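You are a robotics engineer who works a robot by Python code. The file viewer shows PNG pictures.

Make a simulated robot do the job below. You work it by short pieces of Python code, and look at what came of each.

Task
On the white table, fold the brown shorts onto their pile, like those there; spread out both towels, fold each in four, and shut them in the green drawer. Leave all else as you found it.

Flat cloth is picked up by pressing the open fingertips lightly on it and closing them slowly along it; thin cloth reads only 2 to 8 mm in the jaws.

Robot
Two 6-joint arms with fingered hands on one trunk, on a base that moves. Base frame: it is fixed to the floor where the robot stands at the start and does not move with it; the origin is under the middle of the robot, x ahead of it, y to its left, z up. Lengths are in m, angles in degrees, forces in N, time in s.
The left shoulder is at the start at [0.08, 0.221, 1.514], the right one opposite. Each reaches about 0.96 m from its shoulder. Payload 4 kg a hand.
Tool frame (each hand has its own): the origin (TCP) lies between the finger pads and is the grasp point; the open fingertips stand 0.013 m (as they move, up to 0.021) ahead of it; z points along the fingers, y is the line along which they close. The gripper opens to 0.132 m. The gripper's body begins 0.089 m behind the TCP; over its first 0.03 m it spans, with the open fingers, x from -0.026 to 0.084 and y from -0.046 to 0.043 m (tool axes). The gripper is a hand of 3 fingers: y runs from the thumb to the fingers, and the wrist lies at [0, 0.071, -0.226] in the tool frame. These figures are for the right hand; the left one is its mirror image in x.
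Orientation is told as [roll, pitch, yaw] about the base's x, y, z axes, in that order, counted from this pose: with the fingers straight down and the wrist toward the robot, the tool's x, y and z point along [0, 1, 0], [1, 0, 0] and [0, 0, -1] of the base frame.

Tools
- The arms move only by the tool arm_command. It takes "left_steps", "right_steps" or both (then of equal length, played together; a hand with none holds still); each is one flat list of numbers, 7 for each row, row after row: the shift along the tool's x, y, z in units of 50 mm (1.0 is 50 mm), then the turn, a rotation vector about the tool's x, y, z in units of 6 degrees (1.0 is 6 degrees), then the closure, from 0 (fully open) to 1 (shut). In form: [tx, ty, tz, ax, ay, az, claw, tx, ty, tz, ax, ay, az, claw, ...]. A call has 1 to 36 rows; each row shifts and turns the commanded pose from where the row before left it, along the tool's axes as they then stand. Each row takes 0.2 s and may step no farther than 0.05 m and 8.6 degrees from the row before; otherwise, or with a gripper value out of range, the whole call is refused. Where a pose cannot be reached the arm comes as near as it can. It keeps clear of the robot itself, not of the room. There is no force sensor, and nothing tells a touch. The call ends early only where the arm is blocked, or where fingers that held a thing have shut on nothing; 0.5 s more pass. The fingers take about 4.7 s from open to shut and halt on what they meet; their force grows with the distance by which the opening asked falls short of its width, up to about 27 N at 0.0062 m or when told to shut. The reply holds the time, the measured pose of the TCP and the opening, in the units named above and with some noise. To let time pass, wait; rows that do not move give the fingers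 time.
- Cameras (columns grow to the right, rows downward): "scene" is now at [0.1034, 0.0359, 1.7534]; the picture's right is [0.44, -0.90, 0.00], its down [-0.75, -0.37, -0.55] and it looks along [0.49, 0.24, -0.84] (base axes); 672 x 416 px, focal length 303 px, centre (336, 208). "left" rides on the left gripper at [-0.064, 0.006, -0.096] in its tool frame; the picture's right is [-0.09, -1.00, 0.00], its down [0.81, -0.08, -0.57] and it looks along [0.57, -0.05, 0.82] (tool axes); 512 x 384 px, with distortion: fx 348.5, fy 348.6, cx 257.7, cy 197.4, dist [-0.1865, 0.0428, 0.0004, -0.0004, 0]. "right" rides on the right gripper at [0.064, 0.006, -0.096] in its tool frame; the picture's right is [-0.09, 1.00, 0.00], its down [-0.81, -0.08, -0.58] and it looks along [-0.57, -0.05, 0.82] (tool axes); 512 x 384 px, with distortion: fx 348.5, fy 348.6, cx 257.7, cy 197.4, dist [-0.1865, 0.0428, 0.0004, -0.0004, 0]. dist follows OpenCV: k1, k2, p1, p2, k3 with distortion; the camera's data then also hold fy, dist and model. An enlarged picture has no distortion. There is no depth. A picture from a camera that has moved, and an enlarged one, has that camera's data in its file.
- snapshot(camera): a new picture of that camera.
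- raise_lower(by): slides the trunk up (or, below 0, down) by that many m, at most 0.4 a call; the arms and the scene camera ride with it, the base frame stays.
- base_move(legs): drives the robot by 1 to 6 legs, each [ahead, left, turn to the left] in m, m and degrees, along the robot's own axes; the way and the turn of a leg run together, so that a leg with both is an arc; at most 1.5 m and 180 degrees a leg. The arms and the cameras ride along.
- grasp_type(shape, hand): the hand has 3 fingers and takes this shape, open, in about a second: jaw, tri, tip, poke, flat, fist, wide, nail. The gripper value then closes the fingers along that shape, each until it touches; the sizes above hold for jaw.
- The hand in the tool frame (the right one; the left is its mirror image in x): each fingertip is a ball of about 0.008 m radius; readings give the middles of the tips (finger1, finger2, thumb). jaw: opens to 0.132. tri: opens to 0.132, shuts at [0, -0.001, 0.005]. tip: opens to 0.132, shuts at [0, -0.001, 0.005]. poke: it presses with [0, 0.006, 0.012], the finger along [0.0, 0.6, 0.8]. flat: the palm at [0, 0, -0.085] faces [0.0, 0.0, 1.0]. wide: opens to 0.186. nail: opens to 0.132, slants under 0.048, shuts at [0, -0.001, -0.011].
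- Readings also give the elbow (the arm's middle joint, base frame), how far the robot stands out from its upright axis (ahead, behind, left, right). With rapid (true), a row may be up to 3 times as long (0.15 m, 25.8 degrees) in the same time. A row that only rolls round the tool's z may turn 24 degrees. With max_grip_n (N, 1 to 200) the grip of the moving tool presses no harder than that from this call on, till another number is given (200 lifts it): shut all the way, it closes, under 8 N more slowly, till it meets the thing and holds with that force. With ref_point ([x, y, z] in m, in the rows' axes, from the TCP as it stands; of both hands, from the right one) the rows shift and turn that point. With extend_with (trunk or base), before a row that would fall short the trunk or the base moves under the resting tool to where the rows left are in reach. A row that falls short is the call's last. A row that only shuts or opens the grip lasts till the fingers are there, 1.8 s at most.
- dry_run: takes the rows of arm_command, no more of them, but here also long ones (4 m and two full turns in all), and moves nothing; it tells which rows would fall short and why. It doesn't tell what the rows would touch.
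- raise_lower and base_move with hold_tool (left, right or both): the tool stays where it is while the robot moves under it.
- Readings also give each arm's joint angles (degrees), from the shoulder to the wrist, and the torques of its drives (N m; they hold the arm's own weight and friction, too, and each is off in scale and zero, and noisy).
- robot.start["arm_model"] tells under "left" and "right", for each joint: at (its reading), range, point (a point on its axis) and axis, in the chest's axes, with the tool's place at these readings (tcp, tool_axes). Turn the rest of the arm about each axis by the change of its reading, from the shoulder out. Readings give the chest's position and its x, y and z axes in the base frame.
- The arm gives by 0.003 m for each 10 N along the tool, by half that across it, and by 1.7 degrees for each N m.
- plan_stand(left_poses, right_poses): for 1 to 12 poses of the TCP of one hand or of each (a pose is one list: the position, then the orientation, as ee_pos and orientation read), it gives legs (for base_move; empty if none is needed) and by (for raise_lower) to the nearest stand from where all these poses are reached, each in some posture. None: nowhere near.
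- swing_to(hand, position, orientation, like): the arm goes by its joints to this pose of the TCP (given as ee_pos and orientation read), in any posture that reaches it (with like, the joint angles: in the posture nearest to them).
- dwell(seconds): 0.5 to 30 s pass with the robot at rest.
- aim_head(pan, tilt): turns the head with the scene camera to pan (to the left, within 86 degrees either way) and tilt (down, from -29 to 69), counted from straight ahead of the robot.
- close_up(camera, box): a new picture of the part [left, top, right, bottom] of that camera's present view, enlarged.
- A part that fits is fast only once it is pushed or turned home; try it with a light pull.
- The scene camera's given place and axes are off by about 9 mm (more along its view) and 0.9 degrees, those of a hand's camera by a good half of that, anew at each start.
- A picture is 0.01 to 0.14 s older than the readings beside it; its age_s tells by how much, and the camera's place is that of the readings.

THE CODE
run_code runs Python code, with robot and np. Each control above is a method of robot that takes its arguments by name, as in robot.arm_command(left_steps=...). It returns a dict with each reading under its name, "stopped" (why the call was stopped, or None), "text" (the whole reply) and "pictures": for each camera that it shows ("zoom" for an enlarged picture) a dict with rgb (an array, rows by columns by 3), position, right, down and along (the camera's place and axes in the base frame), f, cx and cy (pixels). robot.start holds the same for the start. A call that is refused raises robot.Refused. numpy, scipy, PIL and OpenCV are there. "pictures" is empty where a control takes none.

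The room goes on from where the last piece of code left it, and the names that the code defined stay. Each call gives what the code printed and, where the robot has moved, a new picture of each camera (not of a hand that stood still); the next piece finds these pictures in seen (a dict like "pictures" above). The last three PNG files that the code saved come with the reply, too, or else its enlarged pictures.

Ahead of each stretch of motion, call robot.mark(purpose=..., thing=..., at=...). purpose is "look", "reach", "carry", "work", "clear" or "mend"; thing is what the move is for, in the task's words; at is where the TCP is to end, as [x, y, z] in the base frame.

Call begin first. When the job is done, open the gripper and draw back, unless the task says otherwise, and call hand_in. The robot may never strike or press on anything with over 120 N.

Request:
begin()

```text
The code runs in /workdir/runs/start0.
time: 0.0
left_ee_pos: [0.3818, 0.4279, 0.8258]
left_orientation: [0.0, 0.1, 0.0]
left_grip_width: 0.132
left_shape: jaw
left_fingertips: [[-0.0121, 0.0739, 0.0052], [0.0115, 0.0738, 0.0046], [0.0007, -0.0757, 0.0049]]
left_joint angles: [29.1, 8.6, 0.0, 71.6, -20.2, -115.0, -31.8]
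left_joint torques: [0.7, 13.18, 0.05, 5.41, -0.22, -0.53, 0.04]
left_elbow: [0.162, 0.266, 1.148]
right_ee_pos: [0.4149, 0.0275, 0.8385]
right_orientation: [0.0, 0.0, 0.0]
right_grip_width: 0.132
right_shape: jaw
right_fingertips: [[0.0122, 0.0744, 0.0052], [-0.012, 0.074, 0.0044], [0.0, -0.0743, 0.0052]]
right_joint angles: [-31.5, 16.7, 0.0, 62.8, 21.5, -113.4, 34.0]
right_joint torques: [-0.2, 14.44, -0.24, 6.63, 0.37, -0.43, 0.09]
right_elbow: [0.203, -0.146, 1.165]
trunk travel left (down, up): [-0.766, 0.074]
robot x, y, heading: [-0.0018, 0.0003, 0.2]
stands out: [0.55, 0.29, 0.48, 0.32]
chest position: [0.0032, 0.0016, 1.5134]
chest axes: [[1.0, 0.0, -0.0021], [0.0, 1.0, -0.0011], [0.0021, 0.0011, 1.0]]
head pan, tilt: [26.0, 56.5]
at 0 s; pictures: scene, right, left
```

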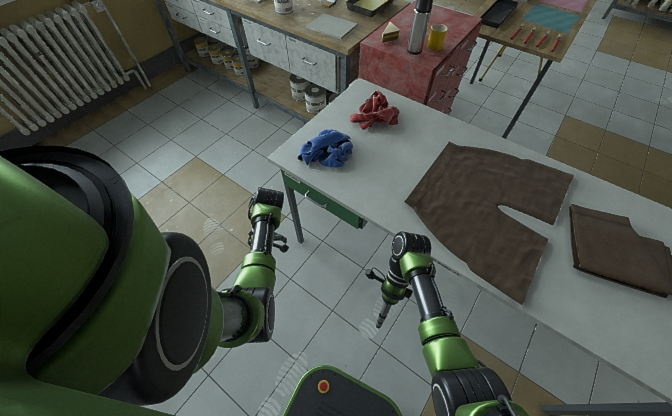

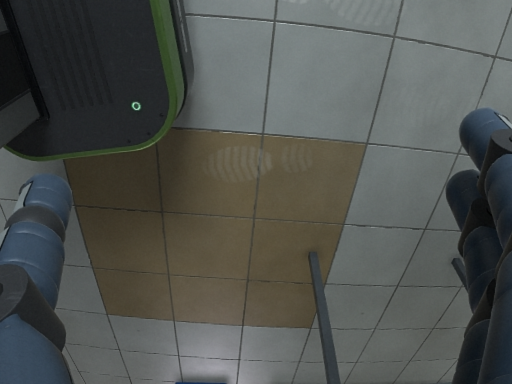

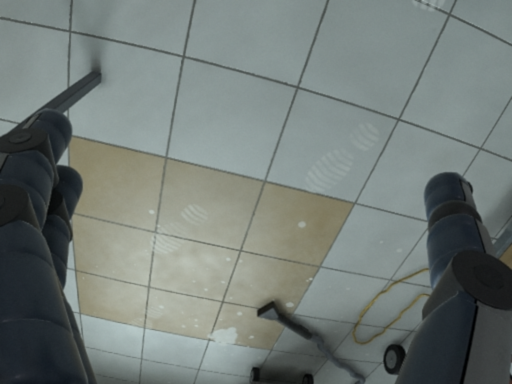

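```python
import json
s=robot.start
print([k for k in s])
print(s['arm_model'])
for k,v in s['pictures'].items():
    print(k,{a:b for a,b in v.items() if a!='rgb'})
from PIL import Image
for i,b in enumerate([[390,120,672,320],[260,70,430,240],[540,170,672,310]]):
    r=robot.close_up(camera='scene',box=b)
    z=r['pictures']['zoom']
    print({a:b for a,b in z.items() if a!='rgb'}, z['rgb'].shape)
    Image.fromarray(z['rgb']).save(f'z{i}.png')
```

```text
['stopped', 'text', 'time', 'left_ee_pos', 'left_orientation', 'left_grip_width', 'left_shape', 'left_fingertips', 'left_joint angles', 'left_joint torques', 'left_elbow', 'right_ee_pos', 'right_orientation', 'right_grip_width', 'right_shape', 'right_fingertips', 'right_joint angles', 'right_joint torques', 'right_elbow', 'trunk travel left (down, up)', 'robot x, y, heading', 'stands out', 'chest position', 'chest axes', 'head pan, tilt', 'pictures', 'arm_model']
{'left': {'at': [29.07, 8.59, 0.0, 71.61, -20.15, -115.0, -31.85], 'range': [[-107.0, 107.0], [-66.0, 124.0], [0.0, 0.0], [2.0, 147.0], [-164.0, 164.0], [-115.0, 115.0], [-172.0, 172.0]], 'point': [[0.0766, 0.2191, 0.1041], [0.0768, 0.2192, 0.0005], [0.0917, 0.2275, -0.1107], [0.1593, 0.265, -0.3644], [0.248, 0.3144, -0.4202], [0.4484, 0.4258, -0.4592], [0.4036, 0.4258, -0.513]], 'axis': [[-0.0021, -0.0011, 1.0], [0.4859, -0.874, 0.0001], [0.0, 0.0, 0.0], [0.4859, -0.874, 0.0001], [-0.8616, -0.479, 0.1679], [0.4056, -0.8486, -0.3396], [0.6407, -0.001, 0.7678]], 'slides': [False, False, False, False, False, False, False], 'tcp': [0.3783, 0.4261, -0.685], 'tool_axes': [[-0.0006, 1.0, 0.0018], [1.0, 0.0006, 0.0027], [0.0027, 0.0018, -1.0]]}, 'right': {'at': [-31.49, 16.68, 0.0, 62.76, 21.46, -113.4, 34.0], 'range': [[-107.0, 107.0], [-66.0, 124.0], [0.0, 0.0],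 [2.0, 147.0], [-164.0, 164.0], [-115.0, 115.0], [-172.0, 172.0]], 'point': [[0.0766, -0.2226, 0.1037], [0.0768, -0.2224, 0.0001], [0.1046, -0.2055, -0.1076], [0.2003, -0.1469, -0.3479], [0.2863, -0.0942, -0.4051], [0.4813, 0.0252, -0.4471], [0.4365, 0.0253, -0.5009]], 'axis': [[0.0021, 0.0011, -1.0], [0.5223, -0.8527, 0.0002], [0.0, 0.0, 0.0], [0.5223, -0.8527, 0.0002], [0.8387, 0.5137, -0.181], [0.4297, -0.8283, -0.3597], [-0.6402, 0.0015, -0.7682]], 'slides': [False, False, False, False, False, False, False], 'tcp': [0.4114, 0.0257, -0.673], 'tool_axes': [[-0.0001, 1.0, 0.002], [1.0, 0.0001, 0.0034], [0.0034, 0.002, -1.0]]}}
scene {'position': array([0.1034, 0.0359, 1.7534]), 'right': array([ 0.4384, -0.8988,  0.    ]), 'down': array([-0.7507, -0.3662, -0.5499]), 'along': array([ 0.4942,  0.241 , -0.8353]), 'f': 302.6, 'cx': 336.0, 'cy': 208.0, 'age_s': 0.031}
right {'position': array([0.4219, 0.092 , 0.9357]), 'right': array([ 0.9958, -0.0919, -0.0017]), 'down': array([-0.0742, -0.8139,  0.5763]), 'along': array([-0.0543, -0.5737, -0.8173]), 'f': 348.5, 'cx': 257.7, 'cy': 197.4, 'fy': 348.6, 'dist': array([-0.1865,  0.0428,  0.0004, -0.0004,  0.    ]), 'model': 'radial', 'age_s': 0.033}
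left {'position': array([0.3878, 0.3647, 0.9206]), 'right': array([-0.9956, -0.0938,  0.0025]), 'down': array([-0.0754,  0.8153,  0.5741]), 'along': array([-0.056 ,  0.5714, -0.8188]), 'f': 348.5, 'cx': 257.7, 'cy': 197.4, 'fy': 348.6, 'dist': array([-0.1865,  0.0428,  0.0004, -0.0004,  0.    ]), 'model': 'radial', 'age_s': 0.044}
{'position': array([0.1034, 0.0359, 1.7534]), 'right': array([ 0.4384, -0.8988,  0.    ]), 'down': array([-0.7507, -0.3662, -0.5499]), 'along': array([ 0.4942,  0.241 , -0.8353]), 'f': 629.4, 'cx': -26.9, 'cy': 183.0, 'age_s': 0.031} (416, 672, 3)
{'position': array([0.1034, 0.0359, 1.7534]), 'right': array([ 0.4384, -0.8988,  0.    ]), 'down': array([-0.7507, -0.3662, -0.5499]), 'along': array([ 0.4942,  0.241 , -0.8353]), 'f': 740.4, 'cx': 314.0, 'cy': 337.7, 'age_s': 0.031} (416, 672, 3)
{'position': array([0.1034, 0.0359, 1.7534]), 'right': array([ 0.4384, -0.8988,  0.    ]), 'down': array([-0.7507, -0.3662, -0.5499]), 'along': array([ 0.4942,  0.241 , -0.8353]), 'f': 899.1, 'cx': -326.4, 'cy': 112.9, 'age_s': 0.031} (416, 672, 3)
at 0 s; pictures: z0.png, z1.png, z2.png
```

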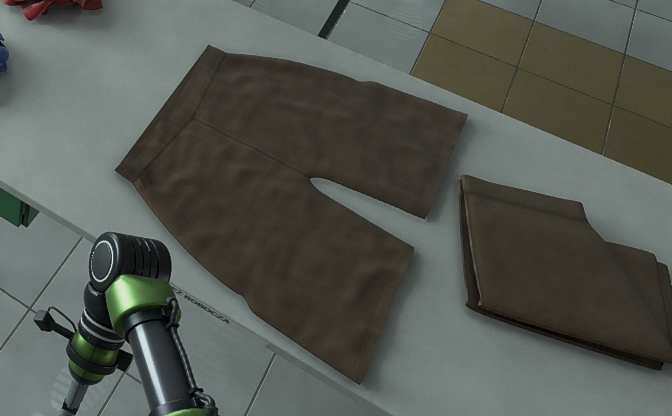

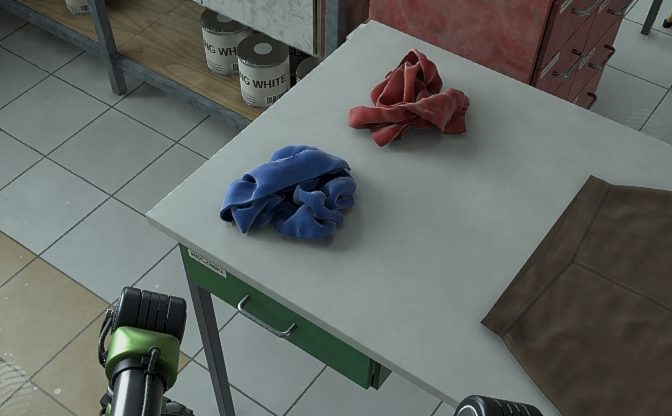

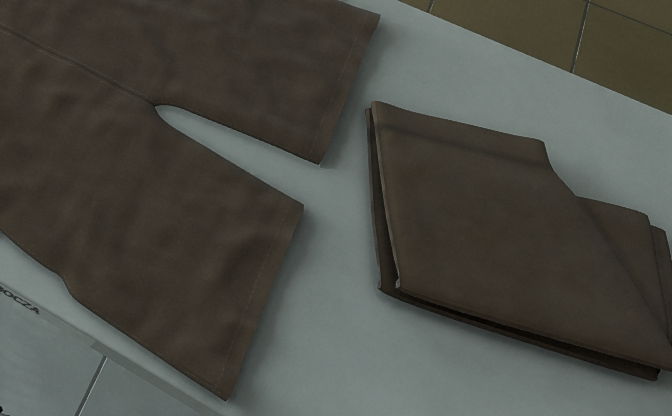

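```python
P0=robot.start['pictures']['scene']
robot.mark(purpose='look',thing='pile of shorts',at=[0.4149,0.0275,0.8385])
r=robot.aim_head(pan=-20,tilt=55)
print(r['text'])
P1=r['pictures']['scene']
print({a:b for a,b in P1.items() if a!='rgb'})
```

```text
time: 1.5
left_ee_pos: [0.3818, 0.4283, 0.8257]
left_orientation: [-0.1, 0.1, 0.0]
left_grip_width: 0.132
left_shape: jaw
left_fingertips: [[-0.0121, 0.0739, 0.0052], [0.0115, 0.0738, 0.0046], [0.0007, -0.0757, 0.0049]]
left_joint angles: [29.1, 8.7, 0.0, 71.5, -20.2, -115.0, -31.9]
left_joint torques: [0.64, 12.97, -0.13, 5.69, -0.24, -0.54, -0.01]
left_elbow: [0.162, 0.267, 1.149]
right_ee_pos: [0.4149, 0.0279, 0.8388]
right_orientation: [-0.1, 0.1, 0.0]
right_grip_width: 0.132
right_shape: jaw
right_fingertips: [[0.0122, 0.0744, 0.0052], [-0.012, 0.074, 0.0044], [0.0, -0.0743, 0.0052]]
right_joint angles: [-31.5, 16.8, 0.0, 62.7, 21.5, -113.5, 34.1]
right_joint torques: [-0.22, 14.6, 0.05, 6.91, 0.32, -0.43, 0.01]
right_elbow: [0.203, -0.145, 1.165]
trunk travel left (down, up): [-0.766, 0.074]
robot x, y, heading: [-0.0018, 0.0003, 0.2]
stands out: [0.55, 0.29, 0.48, 0.32]
chest position: [0.0032, 0.0016, 1.5134]
chest axes: [[1.0, 0.0, -0.0021], [0.0, 1.0, -0.0011], [0.0021, 0.0011, 1.0]]
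head pan, tilt: [-19.9, 55.0]
Traceback (most recent call last):
  File "code2", line 5, in <module>
    P1=r['pictures']['scene']
       ~~~~~~~~~~~~~^^^^^^^^^
KeyError: 'scene'
at 2 s; pictures: scene
```

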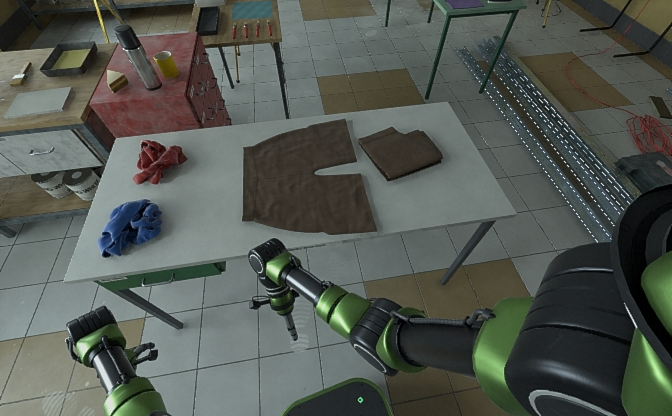

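```python
P1=seen['scene']
print({a:b for a,b in P1.items() if a!='rgb'})
Z={}
for i,b in enumerate([[345,115,457,190],[230,105,400,245],[55,180,235,300]]):
    r=robot.close_up(camera='scene',box=b)
    z=r['pictures']['zoom'];Z[i]=z
    print({a:b for a,b in z.items() if a in('f','cx','cy')}, z['rgb'].shape)
    Image.fromarray(z['rgb']).resize((1344,832),Image.LANCZOS).save(f'z{i}.png')
```

```text
{'position': array([ 0.1084, -0.0252,  1.7555]), 'right': array([-0.3409, -0.9401,  0.0017]), 'down': array([-0.7715,  0.2787, -0.5719]), 'along': array([ 0.5372, -0.1963, -0.8203]), 'f': 302.6, 'cx': 336.0, 'cy': 208.0, 'age_s': 0.032}
{'f': 1678.3, 'cx': -24.5, 'cy': 515.8} (416, 672, 3)
{'f': 899.1, 'cx': 398.4, 'cy': 306.1} (416, 672, 3)
{'f': 1048.9, 'cx': 998.1, 'cy': 97.1} (416, 672, 3)
at 2 s; pictures: z0.png, z1.png, z2.png
```

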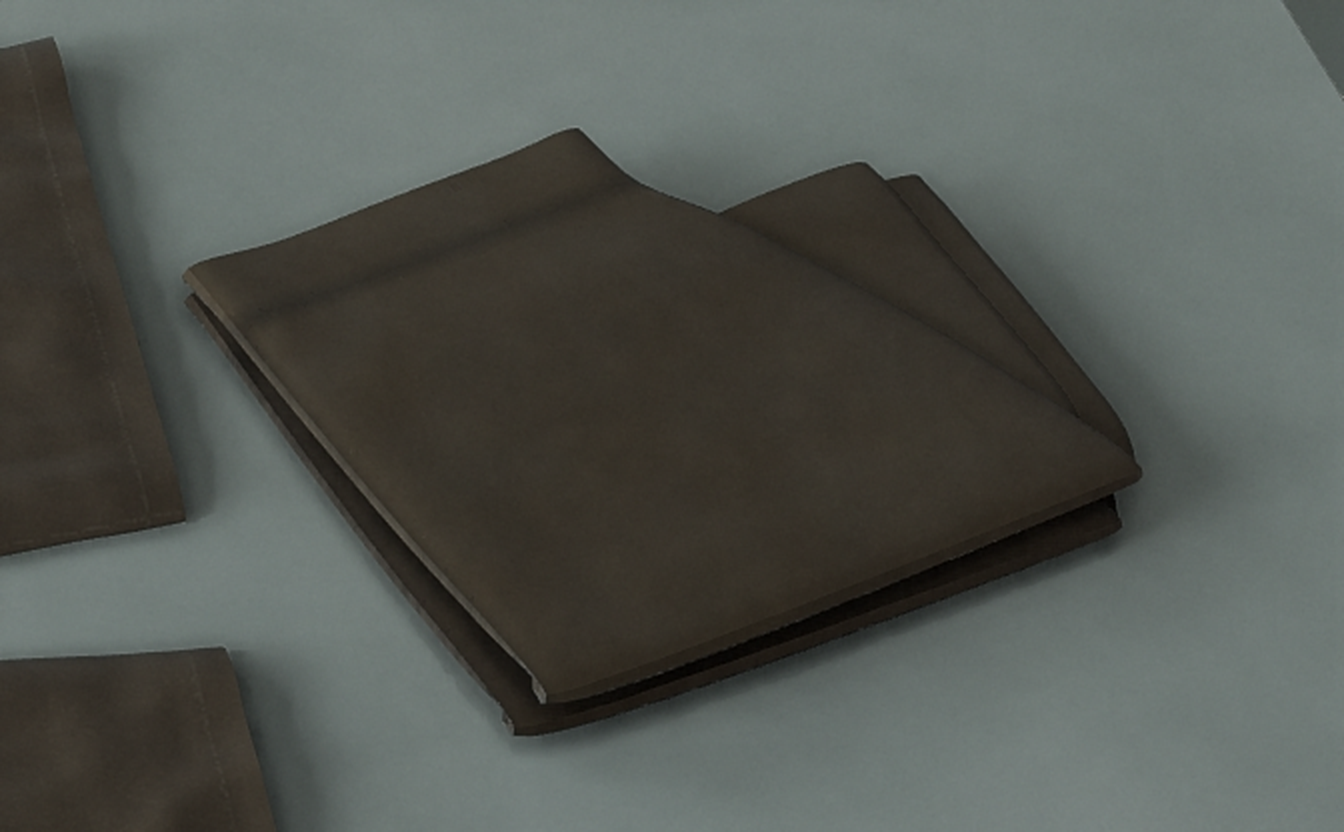

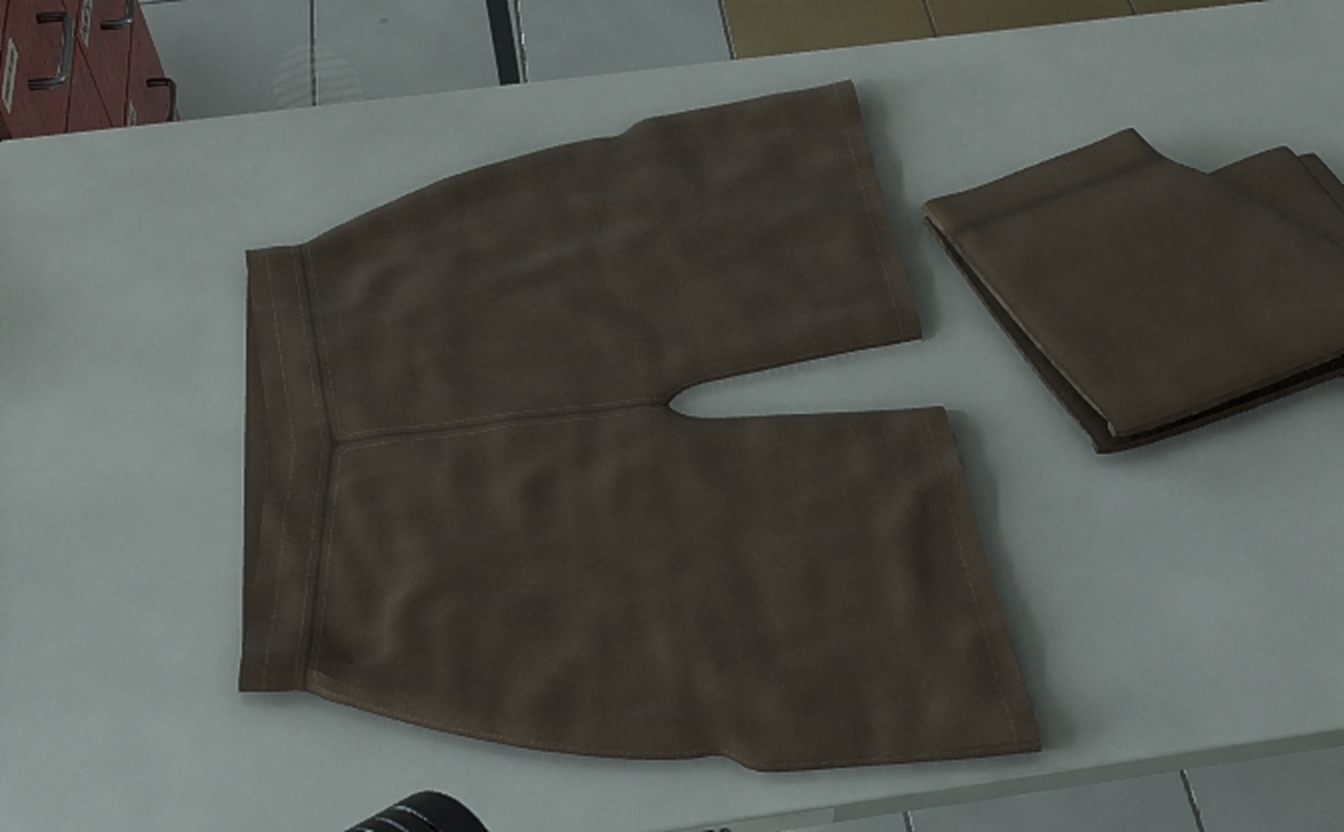

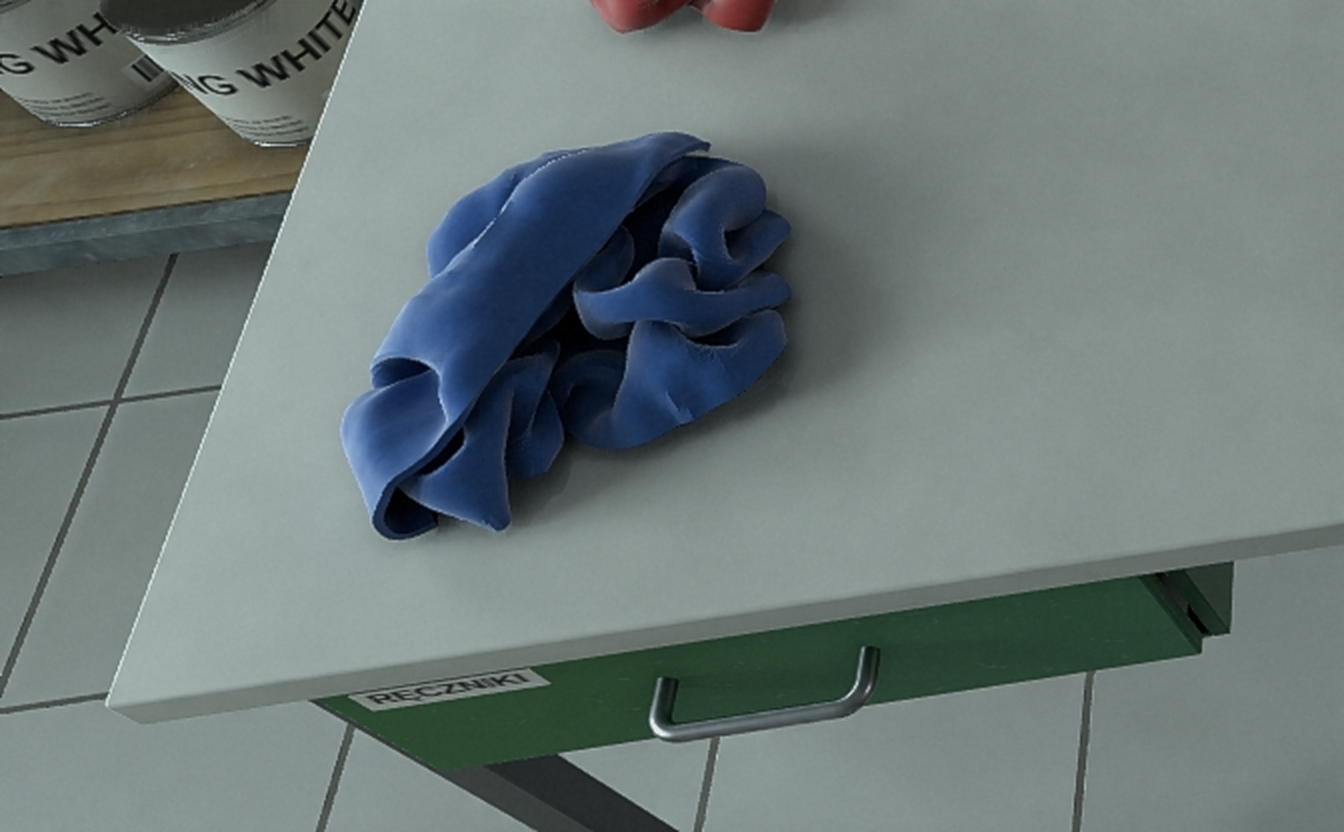

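```python
import cv2
from scipy.spatial.transform import Rotation as Rot
np.set_printoptions(precision=4,suppress=True,linewidth=150)
def ray(P,u,v):
    if 'dist' in P and P.get('dist') is not None:
        K=np.array([[P['f'],0,P['cx']],[0,P.get('fy',P['f']),P['cy']],[0,0,1]])
        x,y=cv2.undistortPointsIter(np.array([[[u,v]]],float),K,np.array(P['dist'],float),None,None,(3,100,1e-9))[0,0]
    else:
        x,y=(u-P['cx'])/P['f'],(v-P['cy'])/P['f']
    d=np.array(P['along'])+x*np.array(P['right'])+y*np.array(P['down'])
    return np.array(P['position']),d/np.linalg.norm(d)
def onz(P,u,v,z):
    o,d=ray(P,u,v);return o+d*(z-o[2])/d[2]
def proj(P,p):
    q=np.array(p)-P['position'];x,y,z=q@P['right'],q@P['down'],q@P['along']
    x/=z;y/=z
    if 'dist' in P and P.get('dist') is not None:
        k1,k2,p1,p2,k3=P['dist'];r2=x*x+y*y;c=1+k1*r2+k2*r2*r2+k3*r2**3
        x,y=x*c+2*p1*x*y+p2*(r2+2*x*x),y*c+p1*(r2+2*y*y)+2*p2*x*y
    return np.array([P['cx']+P['f']*x,P['cy']+P.get('fy',P['f'])*y])
def tri(*obs):
    A=np.zeros((3,3));b=np.zeros(3);R=[]
    for P,u,v in obs:
        o,d=ray(P,u,v);M=np.eye(3)-np.outer(d,d);A+=M;b+=M@o;R.append((o,M))
    p=np.linalg.solve(A,b)
    return p,[float(np.linalg.norm(M@(p-o))) for o,M in R]
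Z0={'f': 629.4, 'cx': -26.9, 'cy': 183.0,**{k:P0[k] for k in('position','right','down','along')}}
Z1={'f': 740.4, 'cx': 314.0, 'cy': 337.7,**{k:P0[k] for k in('position','right','down','along')}}
print(tri((Z0,115,170),(Z[1],120,345.5)))
print(tri((Z0,209,44),(Z[1],123,125)))
print(tri((Z0,467,114),(Z[1],426,40)))
print(tri((Z0,361,384),(Z[1],520.5,375)))
print(tri((Z1,146,215),(Z[2],53,353)))
print('leg feet',onz(P0,301,242,0),onz(P1,181,327,0),onz(P1,443,284,0))
S=robot.start['pictures']
print(onz(S['left'],97,76,0),onz(S['right'],313,254,0),onz(S['right'],456,260,0))
for z in (0.7,0.75,0.8):
    print(z,[onz(P1,u,v,z)[:2] for u,v in [(64,279),(516,213),(449,101),(115,138)]])
```

```text
(array([0.7135, 0.0814, 0.9211]), [0.0037317314610217835, 0.00373173146102176])
(array([1.049 , 0.0176, 0.9286]), [0.004533900744150305, 0.004533900744150842])
(array([ 1.0978, -0.4254,  0.9094]), [0.005413681267751809, 0.005413681267751738])
(array([ 0.5215, -0.3109,  0.9386]), [0.0043984588810902295, 0.004398458881090122])
(array([0.6771, 0.5961, 0.9266]), [0.002532027967981096, 0.00253202796798088])
leg feet [ 0.8054  0.6297 -0.    ] [0.7938 0.6374 0.    ] [ 0.5146 -0.8611  0.    ]
[0.7999 0.6442 0.    ] [ 0.5424 -0.8421  0.    ] [ 1.1374 -0.9492 -0.    ]
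0.7 [array([0.84  , 0.7632]), array([ 0.5181, -0.9816]), array([ 1.2755, -1.1294]), array([1.5856, 0.6269])]
0.75 [array([0.8053, 0.7259]), array([ 0.4987, -0.9363]), array([ 1.2202, -1.0771]), array([1.5157, 0.596 ])]
0.8 [array([0.7707, 0.6885]), array([ 0.4793, -0.891 ]), array([ 1.1649, -1.0248]), array([1.4457, 0.5651])]
at 2 s; pictures: none, as the robot has not moved
```

```python
from scipy.optimize import least_squares
AM=robot.start['arm_model']
R0=np.array([[0,1,0],[1,0,0],[0,0,-1]],float).T
def ori2R(o): return Rot.from_euler('xyz',o,degrees=True).as_matrix()@R0
def R2ori(R): return Rot.from_matrix(R@R0.T).as_euler('xyz',degrees=True)
JI=[0,1,3,4,5,6]
def fk(h,q,pts=False):
    m=AM[h];R=np.eye(3);t=np.zeros(3);P=[];A=[]
    for i in range(7):
        a=np.array(m['axis'][i]);p=np.array(m['point'][i])
        P.append(R@p+t);A.append(R@a)
        if i==2: continue
        a=a/np.linalg.norm(a);th=np.radians(q[i]-m['at'][i])
        K=np.array([[0,-a[2],a[1]],[a[2],0,-a[0]],[-a[1],a[0],0]])
        Ri=np.eye(3)+np.sin(th)*K+(1-np.cos(th))*K@K
        t=R@(p-Ri@p)+t;R=R@Ri
    T=R@np.array(m['tcp'])+t;RT=R@np.array(m['tool_axes']).T
    return (T,RT,np.array(P),np.array(A)) if pts else (T,RT)
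def ikc(h,p,R,q0,it=60):
    q=np.array(q0,float);lo,hi=np.array(AM[h]['range']).T
    for k in range(it):
        T,RT,P,A=fk(h,q,True)
        e=np.r_[p-T,0.3*Rot.from_matrix(R@RT.T).as_rotvec()]
        if np.linalg.norm(e)<2e-4:break
        J=np.array([np.r_[np.cross(A[i],T-P[i]),0.3*A[i]] for i in JI]).T
        dq=J.T@np.linalg.solve(J@J.T+1e-4*np.eye(6),e)
        dq*=min(1,0.35/np.abs(dq).max())
        q[JI]+=np.degrees(dq);q=np.clip(q,lo,hi)
    return q,np.linalg.norm(e)
def margin(h,q):
    lo,hi=np.array(AM[h]['range']).T
    return np.minimum(q-lo,hi-q)[JI].min()
for h in('left','right'):
    T,RT,P,A=fk(h,AM[h]['at'],True)
    print(h,np.linalg.norm(P[3]-P[1]),np.linalg.norm(P[5]-P[3]))
print(onz(P1,350,378,0.25),onz(P1,350,378,0.3))
print(tri((P0,323,386),(P0,323,386)) if 0 else '')
print('green ring',tri((P1,360,400),(S['right'],136,105)))
print('base front corner', [onz(S['right'],u,v,0.3) for u,v in [(150,0),(175,100),(150,146),(30,160),(45,120),(20,0)]])
Image.fromarray(P1['rgb']).resize((1344,832),Image.LANCZOS).save('a.png')
Image.fromarray(P0['rgb']).resize((1344,832),Image.LANCZOS).save('b.png')
```

```text
left 0.37690303792885516 0.3441256892474028
right 0.37690383388869897 0.344122144012849
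[ 0.2245 -0.135   0.25  ] [ 0.2206 -0.1313  0.3   ]

green ring (array([ 0.1333, -0.1441,  0.2184]), [0.0038059694702117543, 0.00380596947021169])
base front corner [array([0.2356, 0.07  , 0.3   ]), array([ 0.2436, -0.1138,  0.3   ]), array([ 0.1702, -0.2048,  0.3   ]), array([-0.1224, -0.2046,  0.3   ]), array([-0.0426, -0.1179,  0.3   ]), array([-0.0045,  0.1156,  0.3   ])]
at 2 s; pictures: a.png, b.png
```

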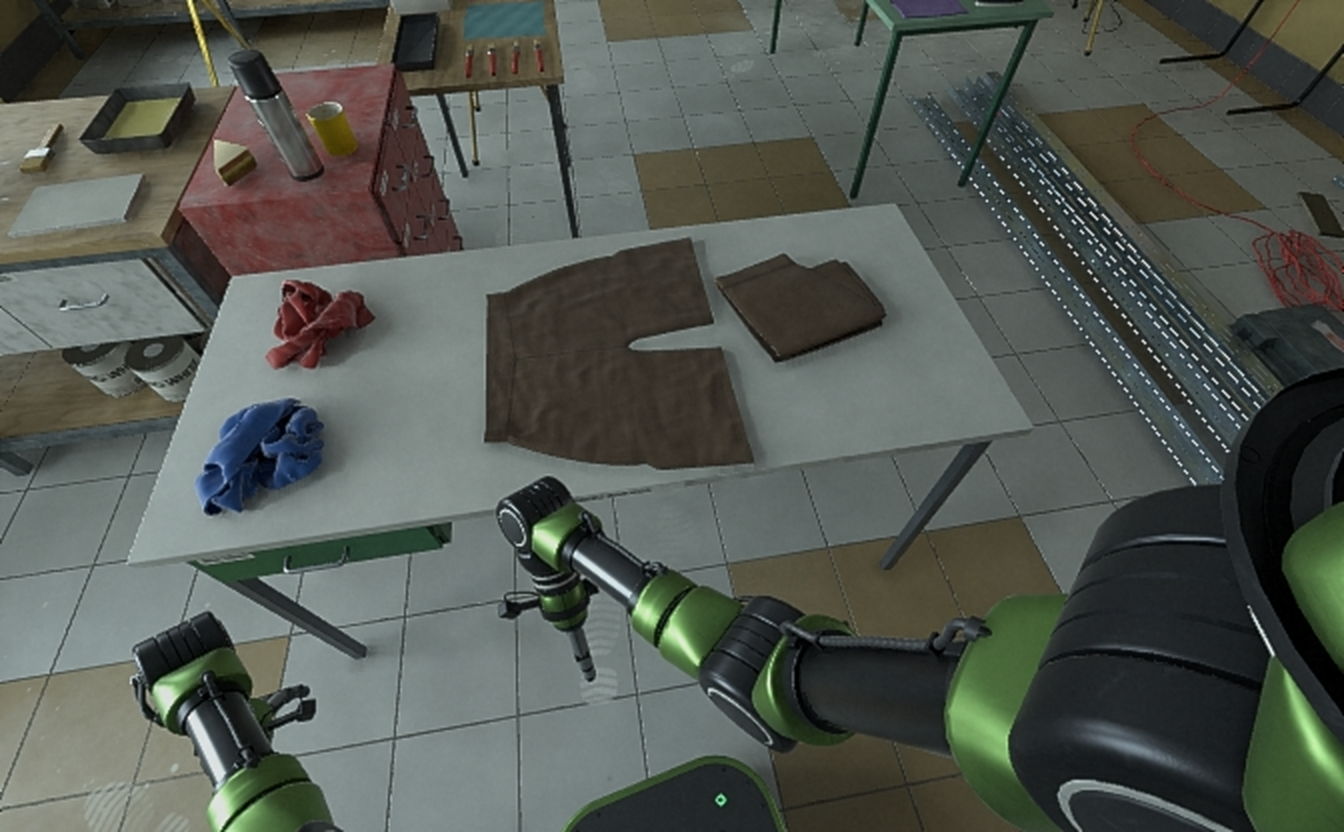

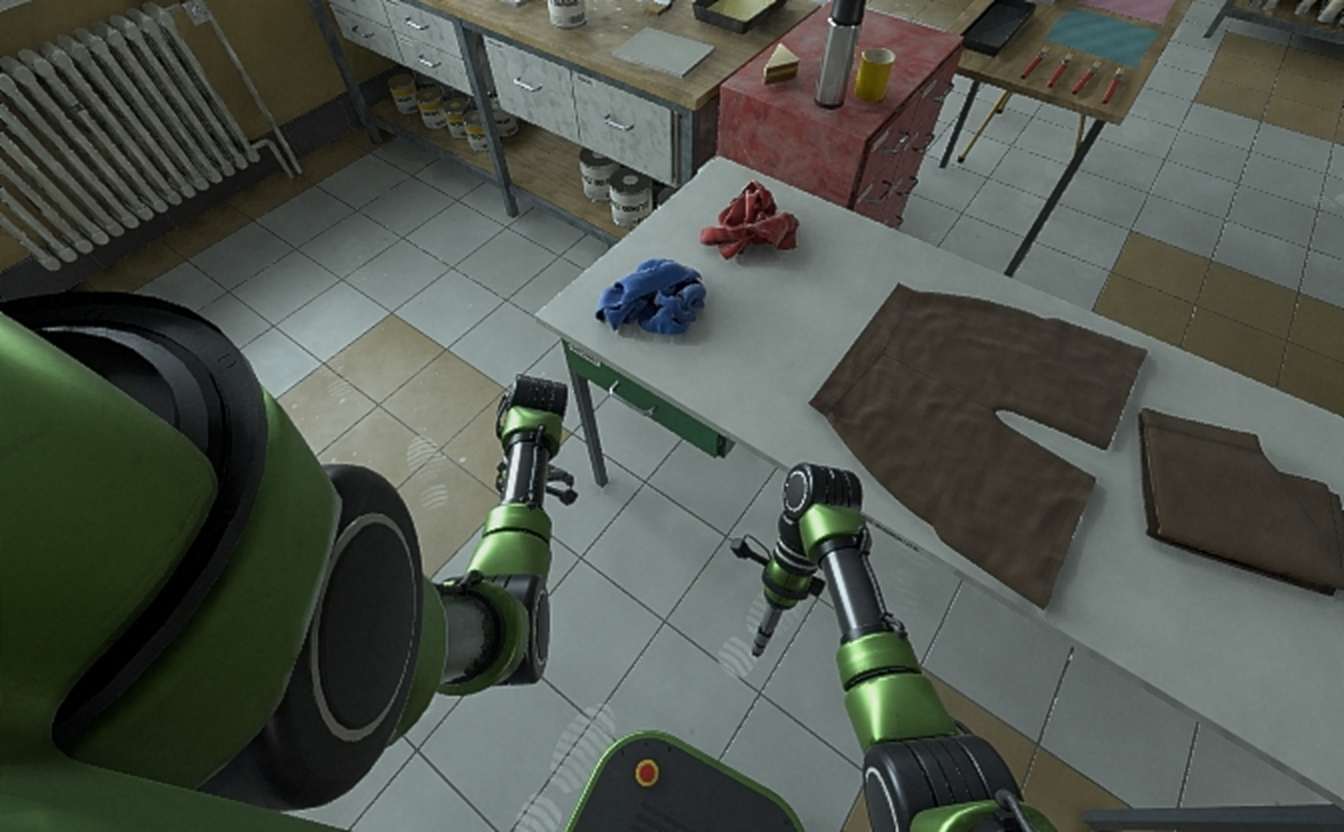

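```python
H=0.79
cs=np.array([onz(P1,u/2,v/2,H) for u,v in [(128,559),(1032,427),(897,203),(231,276)]])
et=cs[0]-cs[1];et/=np.linalg.norm(et);en=np.array([et[1],-et[0],0]);O=cs[0].copy();O[2]=0
TH=np.degrees(np.arctan2(en[1],en[0]));print('heading',TH,O)
def toT(p): p=np.array(p)-O;return np.array([p@en,p@et,p[2]])
def frT(p): return O+p[0]*en+p[1]*et+np.array([0,0,p[2]])
print([toT(c) for c in cs]);print('robot',toT([0,0,0]))
pts=dict(wf=(246,250),wn=(240,691),hfo=(852,80),hfi=(922,338),hni=(943,407),hno=(1041,750),crotch=(668,404),wmid=(335,442),sf=(630,128),sn=(735,762))
for k,(u,v) in pts.items(): print(k,toT(onz(Z[1],u/2,v/2,H+0.004)))
for k,(u,v) in dict(wc=(186,272),wo=(578,128),hem=(862,162),fo=(1141,475),fc=(545,700)).items(): print('pile',k,toT(onz(Z[0],u/2,v/2,H+0.035)))
for k,(u,v) in dict(fc=(518,735),fo=(1120,528),wc=(186,302)).items(): print('pile low',k,toT(onz(Z[0],u/2,v/2,H+0.005)))
print('blue',toT(onz(P1,130,228,H+.02)),'red',toT(onz(P1,158,162,H+.02)))
```

```text
heading -10.462264677069532 [0.7756 0.6958 0.    ]
[array([0.  , 0.  , 0.79]), array([-0.    , -1.6212,  0.79  ]), array([ 0.7044, -1.6254,  0.79  ]), array([ 0.6949, -0.0005,  0.79  ])]
robot [-0.6364 -0.825   0.    ]
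wf [ 0.534  -0.5853  0.794 ]
wn [ 0.1334 -0.5848  0.794 ]
hfo [ 0.654  -1.0745  0.794 ]
hfi [ 0.3614 -1.0723  0.794 ]
hni [ 0.2936 -1.0734  0.794 ]
hno [ 0.0085 -1.0741  0.794 ]
crotch [ 0.3282 -0.8816  0.794 ]
wmid [ 0.3311 -0.6481  0.794 ]
sf [ 0.6247 -0.8879  0.794 ]
sn [ 0.031 -0.886  0.794]
pile wc [ 0.4656 -1.0926  0.825 ]
pile wo [ 0.5241 -1.2713  0.825 ]
pile hem [ 0.4846 -1.3814  0.825 ]
pile fo [ 0.2961 -1.4301  0.825 ]
pile fc [ 0.224  -1.1754  0.825 ]
pile low fc [ 0.2333 -1.1721  0.795 ]
pile low fo [ 0.2967 -1.431   0.795 ]
pile low wc [ 0.48   -1.0975  0.795 ]
blue [ 0.1597 -0.1866  0.81  ] red [ 0.4838 -0.2323  0.81  ]
at 2 s; pictures: none, as the robot has not moved
```

```python
print(robot.snapshot(camera='scene')['text'][:200])
def Rz(a): return Rot.from_euler('z',a,degrees=True).as_matrix()
def Ry(a): return Rot.from_euler('y',a,degrees=True).as_matrix()
def Rx(a): return Rot.from_euler('x',a,degrees=True).as_matrix()
# tool orientation: yaw about vertical, then lean (fingers pointing ahead for +lean), in robot axes
def RT_(yaw,lean=0,side=0): return Rx(side)@Ry(-lean)@Rz(yaw)@R0
rng=np.random.default_rng(0)
def iks(h,p,R,n=14):
    out=[];lo,hi=np.array(AM[h]['range']).T
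    for k in range(n):
        q0=np.array(AM[h]['at']) if k==0 else rng.uniform(lo*0.8,hi*0.8)
        if k: q0[0]=rng.uniform(-30,30);q0[1]=rng.uniform(0,70);q0[3]=rng.uniform(20,100)
        q,e=ikc(h,p,R,q0)
        if e<1e-3 and not any(np.abs(q-o).max()<3 for o in out): out.append(q)
    return out
for d,zc in [(0.2,1.3),(0.2,1.4)]:
  for yaw,lean in [(0,0),(0,20),(90,0),(90,30),(-90,30),(180,0),(180,20)]:
    for n_ in (0.635,0.33,0.03):
        p=np.array([n_+d,-0.22,0.80-zc+(0.25 if n_==0.33 else 0)])
        print(d,zc,yaw,lean,n_,[np.round(q[JI]).astype(int).tolist() for q in iks('right',p,RT_(yaw,lean),8)])
```

```text
taken
0.2 1.3 0 0 0.635 []
0.2 1.3 0 0 0.33 []
0.2 1.3 0 0 0.03 []
0.2 1.3 0 20 0.635 []
0.2 1.3 0 20 0.33 []
0.2 1.3 0 20 0.03 []
0.2 1.3 90 0 0.635 []
0.2 1.3 90 0 0.33 []
0.2 1.3 90 0 0.03 []
0.2 1.3 90 30 0.635 [[-6, 53, 24, -50, -63, -55], [-6, 53, 24, 130, 63, 125]]
0.2 1.3 90 30 0.33 []
0.2 1.3 90 30 0.03 [[-61, -49, 140, -44, -113, -28]]
0.2 1.3 -90 30 0.635 [[6, 53, 25, 49, -63, 55], [6, 53, 25, -131, 63, -125]]
0.2 1.3 -90 30 0.33 []
0.2 1.3 -90 30 0.03 [[60, -50, 141, 45, -112, 28], [60, -50, 141, -135, 112, -152]]
0.2 1.3 180 0 0.635 []
0.2 1.3 180 0 0.33 []
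0.2 1.3 180 0 0.03 []
0.2 1.3 180 20 0.635 []
0.2 1.3 180 20 0.33 []
0.2 1.3 180 20 0.03 [[-12, -63, 141, -30, -21, -146]]
0.2 1.4 0 0 0.635 []
0.2 1.4 0 0 0.33 []
0.2 1.4 0 0 0.03 []
0.2 1.4 0 20 0.635 []
0.2 1.4 0 20 0.33 []
0.2 1.4 0 20 0.03 [[-1, -38, 127, 0, -109, 1]]
0.2 1.4 90 0 0.635 []
0.2 1.4 90 0 0.33 []
0.2 1.4 90 0 0.03 [[-25, -33, 123, -37, -106, -70]]
0.2 1.4 90 30 0.635 []
0.2 1.4 90 30 0.33 [[-12, 6, 129, -48, -107, -93], [-12, 6, 129, 132, 107, 87]]
0.2 1.4 90 30 0.03 [[-61, -46, 122, -41, -103, -17], [-61, -46, 122, 139, 103, 163]]
0.2 1.4 -90 30 0.635 []
0.2 1.4 -90 30 0.33 [[11, 6, 129, 47, -107, 94], [11, 6, 129, -133, 107, -86]]
0.2 1.4 -90 30 0.03 [[60, -46, 123, 42, -101, 18], [60, -46, 123, -138, 102, -162]]
0.2 1.4 180 0 0.635 []
0.2 1.4 180 0 0.33 []
0.2 1.4 180 0 0.03 []
0.2 1.4 180 20 0.635 []
0.2 1.4 180 20 0.33 []
0.2 1.4 180 20 0.03 [[-15, -56, 123, 119, 15, 68]]
at 2 s; pictures: none, as the robot has not moved
```

```python
from scipy.spatial.transform import Slerp
from scipy.interpolate import PchipInterpolator
ST=dict(r)  if 'left_ee_pos' in r else dict(robot.start)
CL={'left':0.0,'right':0.0}
def upd(r):
    global ST
    if 'left_ee_pos' in r: ST=r
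    return r
def pose(h): return np.array(ST[h+'_ee_pos']),ori2R(ST[h+'_orientation'])
def chest(): return np.array(ST['chest position']),np.array(ST['chest axes']).T
def chestR():
    c,A=chest();u,s,vt=np.linalg.svd(A);return c,u@vt
def show(r=None):
    r=r or ST
    print('t',r['time'],'stopped',r['stopped'],'base',r['robot x, y, heading'],'baseT',toT(list(r['robot x, y, heading'][:2])+[0])[:2],'chest z',r['chest position'][2])
    for h in('left','right'):
        print(' ',h,'T',toT(r[h+'_ee_pos']),'ori',r[h+'_orientation'],'w',r[h+'_grip_width'],'q',r[h+'_joint angles'])
        print('     tips',r[h+'_fingertips'],'tq',r[h+'_joint torques'])
def rows_from(p0,Ra,path):
    out=[];p,R=p0,Ra
    for q,Rq,c in path:
        t=R.T@(q-p);w=Rot.from_matrix(R.T@Rq).as_rotvec(degrees=True)
        out+=list(t/0.05)+list(w/6)+[float(np.clip(c,0,1))];p,R=q,Rq
    return [float(x) for x in out]
def check(h,path,q=None,cR=None):
    c,A=cR or chestR();q=np.array(ST[h+'_joint angles'] if q is None else q,float);worst=0;mm=999;mj=0;ez=9
    for p,R,_ in path:
        q2,e=ikc(h,A.T@(p-c),A.T@R,q);mj=max(mj,np.abs(q2-q).max());q=q2;worst=max(worst,e);mm=min(mm,margin(h,q))
        ez=min(ez,(A@fk(h,q,True)[2][3]+c)[2])
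    return dict(err=round(worst,4),margin=round(mm,1),maxstep=round(mj,1),elbow_z=round(ez,3),q=np.round(q).tolist())
def jpath(h,p,R,c1,n,like=None):
    c,A=chestR();q0=np.array(ST[h+'_joint angles'],float)
    q1,e=ikc(h,A.T@(p-c),A.T@R,q0 if like is None else like,200);assert e<2e-3,(e,q1)
    pa,Ra=pose(h);T0,R_0=fk(h,q0);d0=pa-(A@T0+c);w0=Rot.from_matrix(Ra@(A@R_0).T).as_rotvec()
    out=[]
    for k in range(1,n+1):
        s=k/n;s=0.5*s+0.5*(3*s*s-2*s**3)
        T,RT=fk(h,q0+(q1-q0)*s)
        out.append((A@T+c+d0*(1-s),Rot.from_rotvec(w0*(1-s)).as_matrix()@A@RT,CL[h]+(c1-CL[h])*k/n))
    out[-1]=(p,R,c1)
    return out
def maxstep(h,path):
    a=np.array(rows_from(*pose(h),path)).reshape(-1,7)
    return np.linalg.norm(a[:,:3],axis=1).max()*.05,np.linalg.norm(a[:,3:6],axis=1).max()*6
def go(L=None,R=None,dry=False,**kw):
    paths={h:p for h,p in(('left',L),('right',R)) if p is not None}
    n=max(len(p) for p in paths.values())
    for h in paths: paths[h]=list(paths[h])+[paths[h][-1]]*(n-len(paths[h]))
    if dry:
        for h in paths: print(h,len(paths[h]),check(h,paths[h]),np.round(maxstep(h,paths[h]),3))
        rr=robot.dry_run(**{h+'_steps':rows_from(*pose(h),paths[h][:36]) for h in paths});print(rr['text'][:700]);return rr
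    for i in range(0,n,36):
        rr=upd(robot.arm_command(**{h+'_steps':rows_from(*pose(h),paths[h][i:i+36]) for h in paths},**kw))
        for h in paths: CL[h]=paths[h][i:i+36][-1][2]
        if rr['stopped']: print('STOPPED',rr['stopped']);break
    return rr
print(ST['time'],ST['left_ee_pos'])
pl=jpath('left',np.array([0.44,0.27,1.2]),RT_(-150),0.6,24,like=[0,20,0,110,25,-90,140])
pr=jpath('right',np.array([0.50,-0.27,1.2]),RT_(150),0.6,24,like=[0,20,0,110,-25,-90,-140])
for a,b in zip(pl[::3],pr[::3]): print(a[0],R2ori(a[1]).round(),b[0],R2ori(b[1]).round(),toT(b[0]))
go(pl,pr,dry=True)
```

```text
0.0 [0.3818, 0.4279, 0.8258]
Traceback (most recent call last):
  File "code8", line 59, in <module>
    pl=jpath('left',np.array([0.44,0.27,1.2]),RT_(-150),0.6,24,like=[0,20,0,110,25,-90,140])
  File "code8", line 34, in jpath
    q1,e=ikc(h,A.T@(p-c),A.T@R,q0 if like is None else like,200);assert e<2e-3,(e,q1)
                                                                        ^^^^^^
AssertionError: (np.float64(0.12098763130183397), array([   2.8048,   10.0361,    0.    ,  140.4429,  -18.5541, -112.6362,  172.    ]))
at 2 s; pictures: none, as the robot has not moved
```

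```python
for yaw in (110,130,150):
    print('L hover',yaw,[np.round(q[JI]).astype(int).tolist() for q in iks('left',np.array([0.5,0.27,-0.33]),RT_(-yaw),20)])
    print('R hover',yaw,[np.round(q[JI]).astype(int).tolist() for q in iks('right',np.array([0.5,-0.27,-0.33]),RT_(yaw),20)])
    print('R pinch',yaw,[np.round(q[JI]).astype(int).tolist() for q in iks('right',np.array([0.775,-0.22,-0.47]),RT_(yaw),20)])
    print('R end',yaw,[np.round(q[JI]).astype(int).tolist() for q in iks('right',np.array([0.42,-0.22,-0.47]),RT_(yaw),20)])
print(ori2R([0,0,0]),fk('right',AM['right']['at'])[1])
```

```text
L hover 110 []
R hover 110 []
R pinch 110 [[-6, 61, 18, -41, -73, -94], [-6, 61, 18, 139, 73, 86]]
R end 110 [[-12, -5, 123, -42, -107, -115], [-12, -5, 123, 138, 107, 65]]
L hover 130 [[-1, 15, 126, -32, -111, -149], [-1, 15, 126, 148, 111, 31]]
R hover 130 [[-1, 16, 126, -32, -111, -149], [-1, 16, 126, 148, 111, 31]]
R pinch 130 [[-5, 50, 40, -34, -69, -119], [-5, 50, 40, 146, 69, 61]]
R end 130 [[-11, -8, 127, -34, -95, -130], [-11, -8, 127, 146, 95, 50]]
L hover 150 [[2, 14, 129, -18, -106, -163], [2, 14, 129, 162, 106, 17]]
R hover 150 [[2, 14, 129, -18, -106, -163], [2, 14, 129, 162, 106, 17]]
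R pinch 150 [[-3, 45, 49, -24, -62, -142], [-3, 45, 49, 156, 62, 38]]
R end 150 [[-8, -11, 130, -23, -85, -148], [-8, -11, 130, 157, 85, 32]]
[[ 0.  1.  0.]
 [ 1.  0.  0.]
 [ 0.  0. -1.]] [[-0.0001  1.      0.0034]
 [ 1.      0.0001  0.002 ]
 [ 0.002   0.0034 -1.    ]]
at 2 s; pictures: none, as the robot has not moved
```

```python
lk=[2,14,0,129,-18,-106,-155]
pl=jpath('left',np.array([0.50,0.27,1.18]),RT_(-140),0.6,26,like=lk)
pr=jpath('right',np.array([0.50,-0.27,1.18]),RT_(140),0.6,26,like=lk)
for a,b in zip(pl[::3],pr[::3]): print(a[0],R2ori(a[1]).round(),b[0],R2ori(b[1]).round(),toT(b[0]))
go(pl,pr,dry=True)
```

```text
[0.3913 0.425  0.8322] [-1. -1. -3.] [0.4263 0.0303 0.8442] [ 2. -2.  3.] [-0.2227 -0.7178  0.8442]
[0.4265 0.4111 0.8605] [ -3.  -6. -14.] [0.4685 0.0382 0.8723] [ 10. -10.  13.] [-0.1826 -0.7024  0.8723]
[0.4638 0.3885 0.9011] [ -5. -12. -30.] [0.512  0.0383 0.9173] [ 15. -22.  28.] [-0.1398 -0.6944  0.9173]
[0.4937 0.3594 0.9509] [ -3. -17. -49.] [0.5438 0.0224 0.9726] [ 11. -34.  49.] [-0.1057 -0.7042  0.9726]
[0.5109 0.3291 1.0044] [ -0. -19. -71.] [ 0.5578 -0.0139  1.0271] [ -2. -39.  77.] [-0.0854 -0.7374  1.0271]
[0.516  0.3035 1.0565] [  3. -17. -92.] [ 0.556  -0.0693  1.0734] [-13. -32. 103.] [-0.077  -0.7922  1.0734]
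[0.5131 0.2856 1.1034] [   5.  -12. -111.] [ 0.5437 -0.1363  1.1117] [-14. -20. 120.] [-0.077  -0.8603  1.1117]
[0.5072 0.2755 1.1429] [   3.   -6. -126.] [ 0.5253 -0.203   1.1449] [ -9.  -9. 131.] [-0.083  -0.9293  1.1449]
[0.5015 0.2708 1.1727] [   1.   -1. -137.] [ 0.5056 -0.2567  1.1727] [ -2.  -2. 138.] [-0.0925 -0.9857  1.1727]
left 26 {'err': np.float64(0.0002), 'margin': np.float64(0.4), 'maxstep': np.float64(6.0), 'elbow_z': np.float64(1.149), 'q': [1.0, 14.0, 0.0, 128.0, -25.0, -108.0, -156.0]} [0.022 7.066]
right 26 {'err': np.float64(0.0), 'margin': np.float64(2.0), 'maxstep': np.float64(9.1), 'elbow_z': np.float64(1.158), 'q': [1.0, 14.0, 0.0, 128.0, -25.0, -108.0, -156.0]} [0.026 7.824]
every row is in reach
left fingertips at the last pose, as now bent (base frame): [[0.434, 0.231, 1.176], [0.45, 0.212, 1.176], [0.556, 0.317, 1.177]]
right fingertips at the last pose, as now bent (base frame): [[0.435, -0.233, 1.175], [0.45, -0.215, 1.176], [0.556, -0.32, 1.176]]
at 2 s; pictures: scene
```

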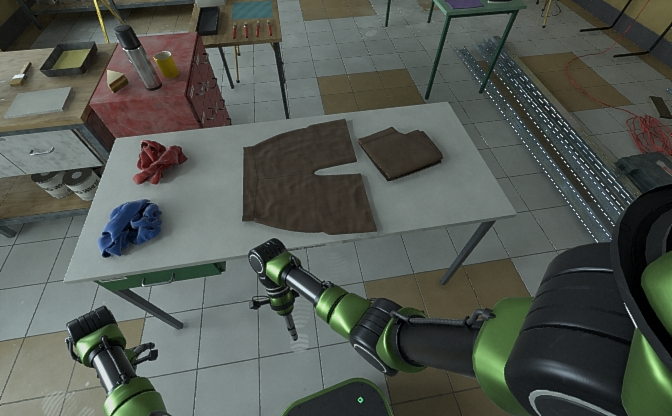

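```python
robot.mark(purpose='reach',thing='brown shorts',at=[0.5,-0.27,1.18])
go(pl,pr);show()
HANDPICS=ST['pictures']
def legs_to(n,t,hd):
    x,y,h0=ST['robot x, y, heading'];g=frT([n,t,0])[:2]-[x,y];a=np.radians(h0)
    dh=(hd-h0+180)%360-180
    return g@[np.cos(a),np.sin(a)],g@[-np.sin(a),np.cos(a)],dh
a,l,dh=legs_to(-0.15,-0.83,TH);print(a,l,dh)
# a leg with a turn is an arc: its chord is turned by half the turn
c_,s_=np.cos(np.radians(dh/2)),np.sin(np.radians(dh/2))
robot.mark(purpose='reach',thing='brown shorts',at=frT([0.35,-1.1,1.18]).tolist())
upd(robot.base_move(legs=[[float(a*c_+l*s_),float(-a*s_+l*c_),float(dh)]]));show()
upd(robot.aim_head(pan=0,tilt=60))
```

```text
t 8.0 stopped None base [-0.0018, 0.0003, 0.2] baseT [-0.6382 -0.8251] chest z 1.5134
  left T [-0.1947 -0.47    1.181 ] ori [0.2, 0.2, -139.8] w 0.053 q [0.4, 13.4, 0.0, 129.5, -25.6, -107.9, -155.8]
     tips [[-0.0116, 0.0338, 0.0051], [0.012, 0.0343, 0.0053], [-0.0007, -0.036, 0.0047]] tq [0.21, 13.42, -0.43, 5.13, -0.37, 0.31, -0.03]
  right T [-0.096  -1.0013  1.1802] ori [-0.1, -0.1, 139.8] w 0.0522 q [0.9, 13.6, 0.0, 129.2, -25.2, -107.9, -156.1]
     tips [[0.0121, 0.0344, 0.0052], [-0.0127, 0.0338, 0.0057], [-0.0002, -0.0347, 0.0043]] tq [0.07, 12.18, 0.14, 6.12, -0.12, 0.35, -0.05]
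0.4788811657499974 -0.0951713303656113 -10.662264677069544
t 12.0 stopped None base [0.4862, -0.0954, -10.4] baseT [-0.141  -0.8306] chest z 1.5134
  left T [ 0.3593 -0.5628  1.1808] ori [0.1, 0.1, -150.3] w 0.053 q [0.4, 13.5, 0.0, 129.5, -25.6, -107.9, -155.8]
     tips [[-0.0116, 0.0338, 0.0051], [0.012, 0.0343, 0.0053], [-0.0007, -0.036, 0.0047]] tq [0.69, 13.18, -0.1, 5.18, -0.26, 0.3, -0.07]
  right T [ 0.3595 -1.1029  1.1804] ori [-0.1, -0.1, 129.3] w 0.0522 q [0.8, 13.6, 0.0, 129.2, -25.3, -108.0, -156.1]
     tips [[0.0121, 0.0344, 0.0052], [-0.0127, 0.0338, 0.0057], [-0.0002, -0.0347, 0.0043]] tq [-0.03, 12.19, -0.01, 5.58, -0.18, 0.4, 0.03]
at 13 s; pictures: scene, right, left
```

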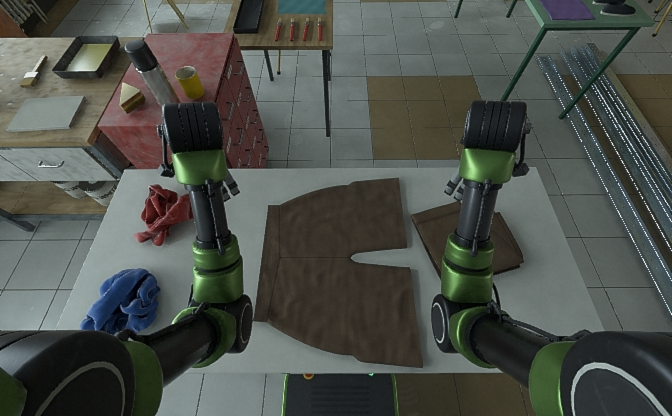

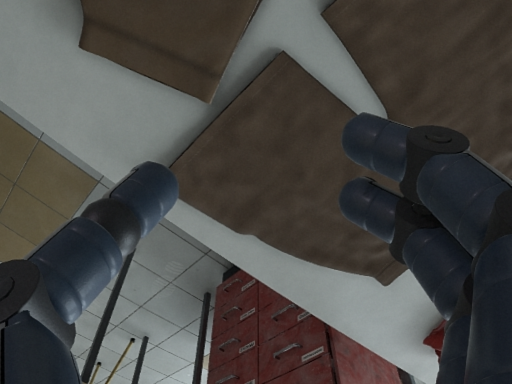

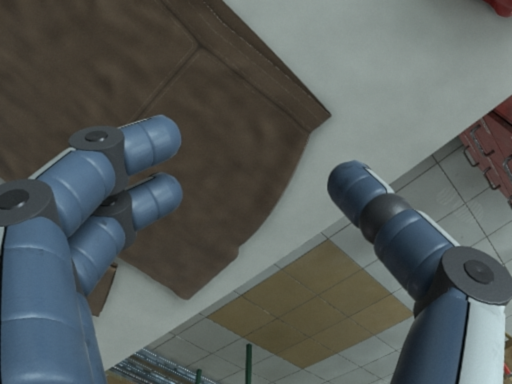

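```python
P2=seen['scene'];HR2=seen['right'];HL2=seen['left'];ST2=ST
def zoom(cam,box,name=None,sc=2):
    z=robot.close_up(camera=cam,box=box)['pictures']['zoom']
    if name: Image.fromarray(z['rgb']).resize((z['rgb'].shape[1]*sc,z['rgb'].shape[0]*sc),Image.BICUBIC).save(name)
    return z
Z2=zoom('scene',[200,165,540,380],'a.png')
Image.fromarray(HR2['rgb']).resize((1024,768),Image.BICUBIC).save('b.png')
Image.fromarray(HL2['rgb']).resize((1024,768),Image.BICUBIC).save('c.png')
```

```text
at 13 s; pictures: a.png, b.png, c.png
```

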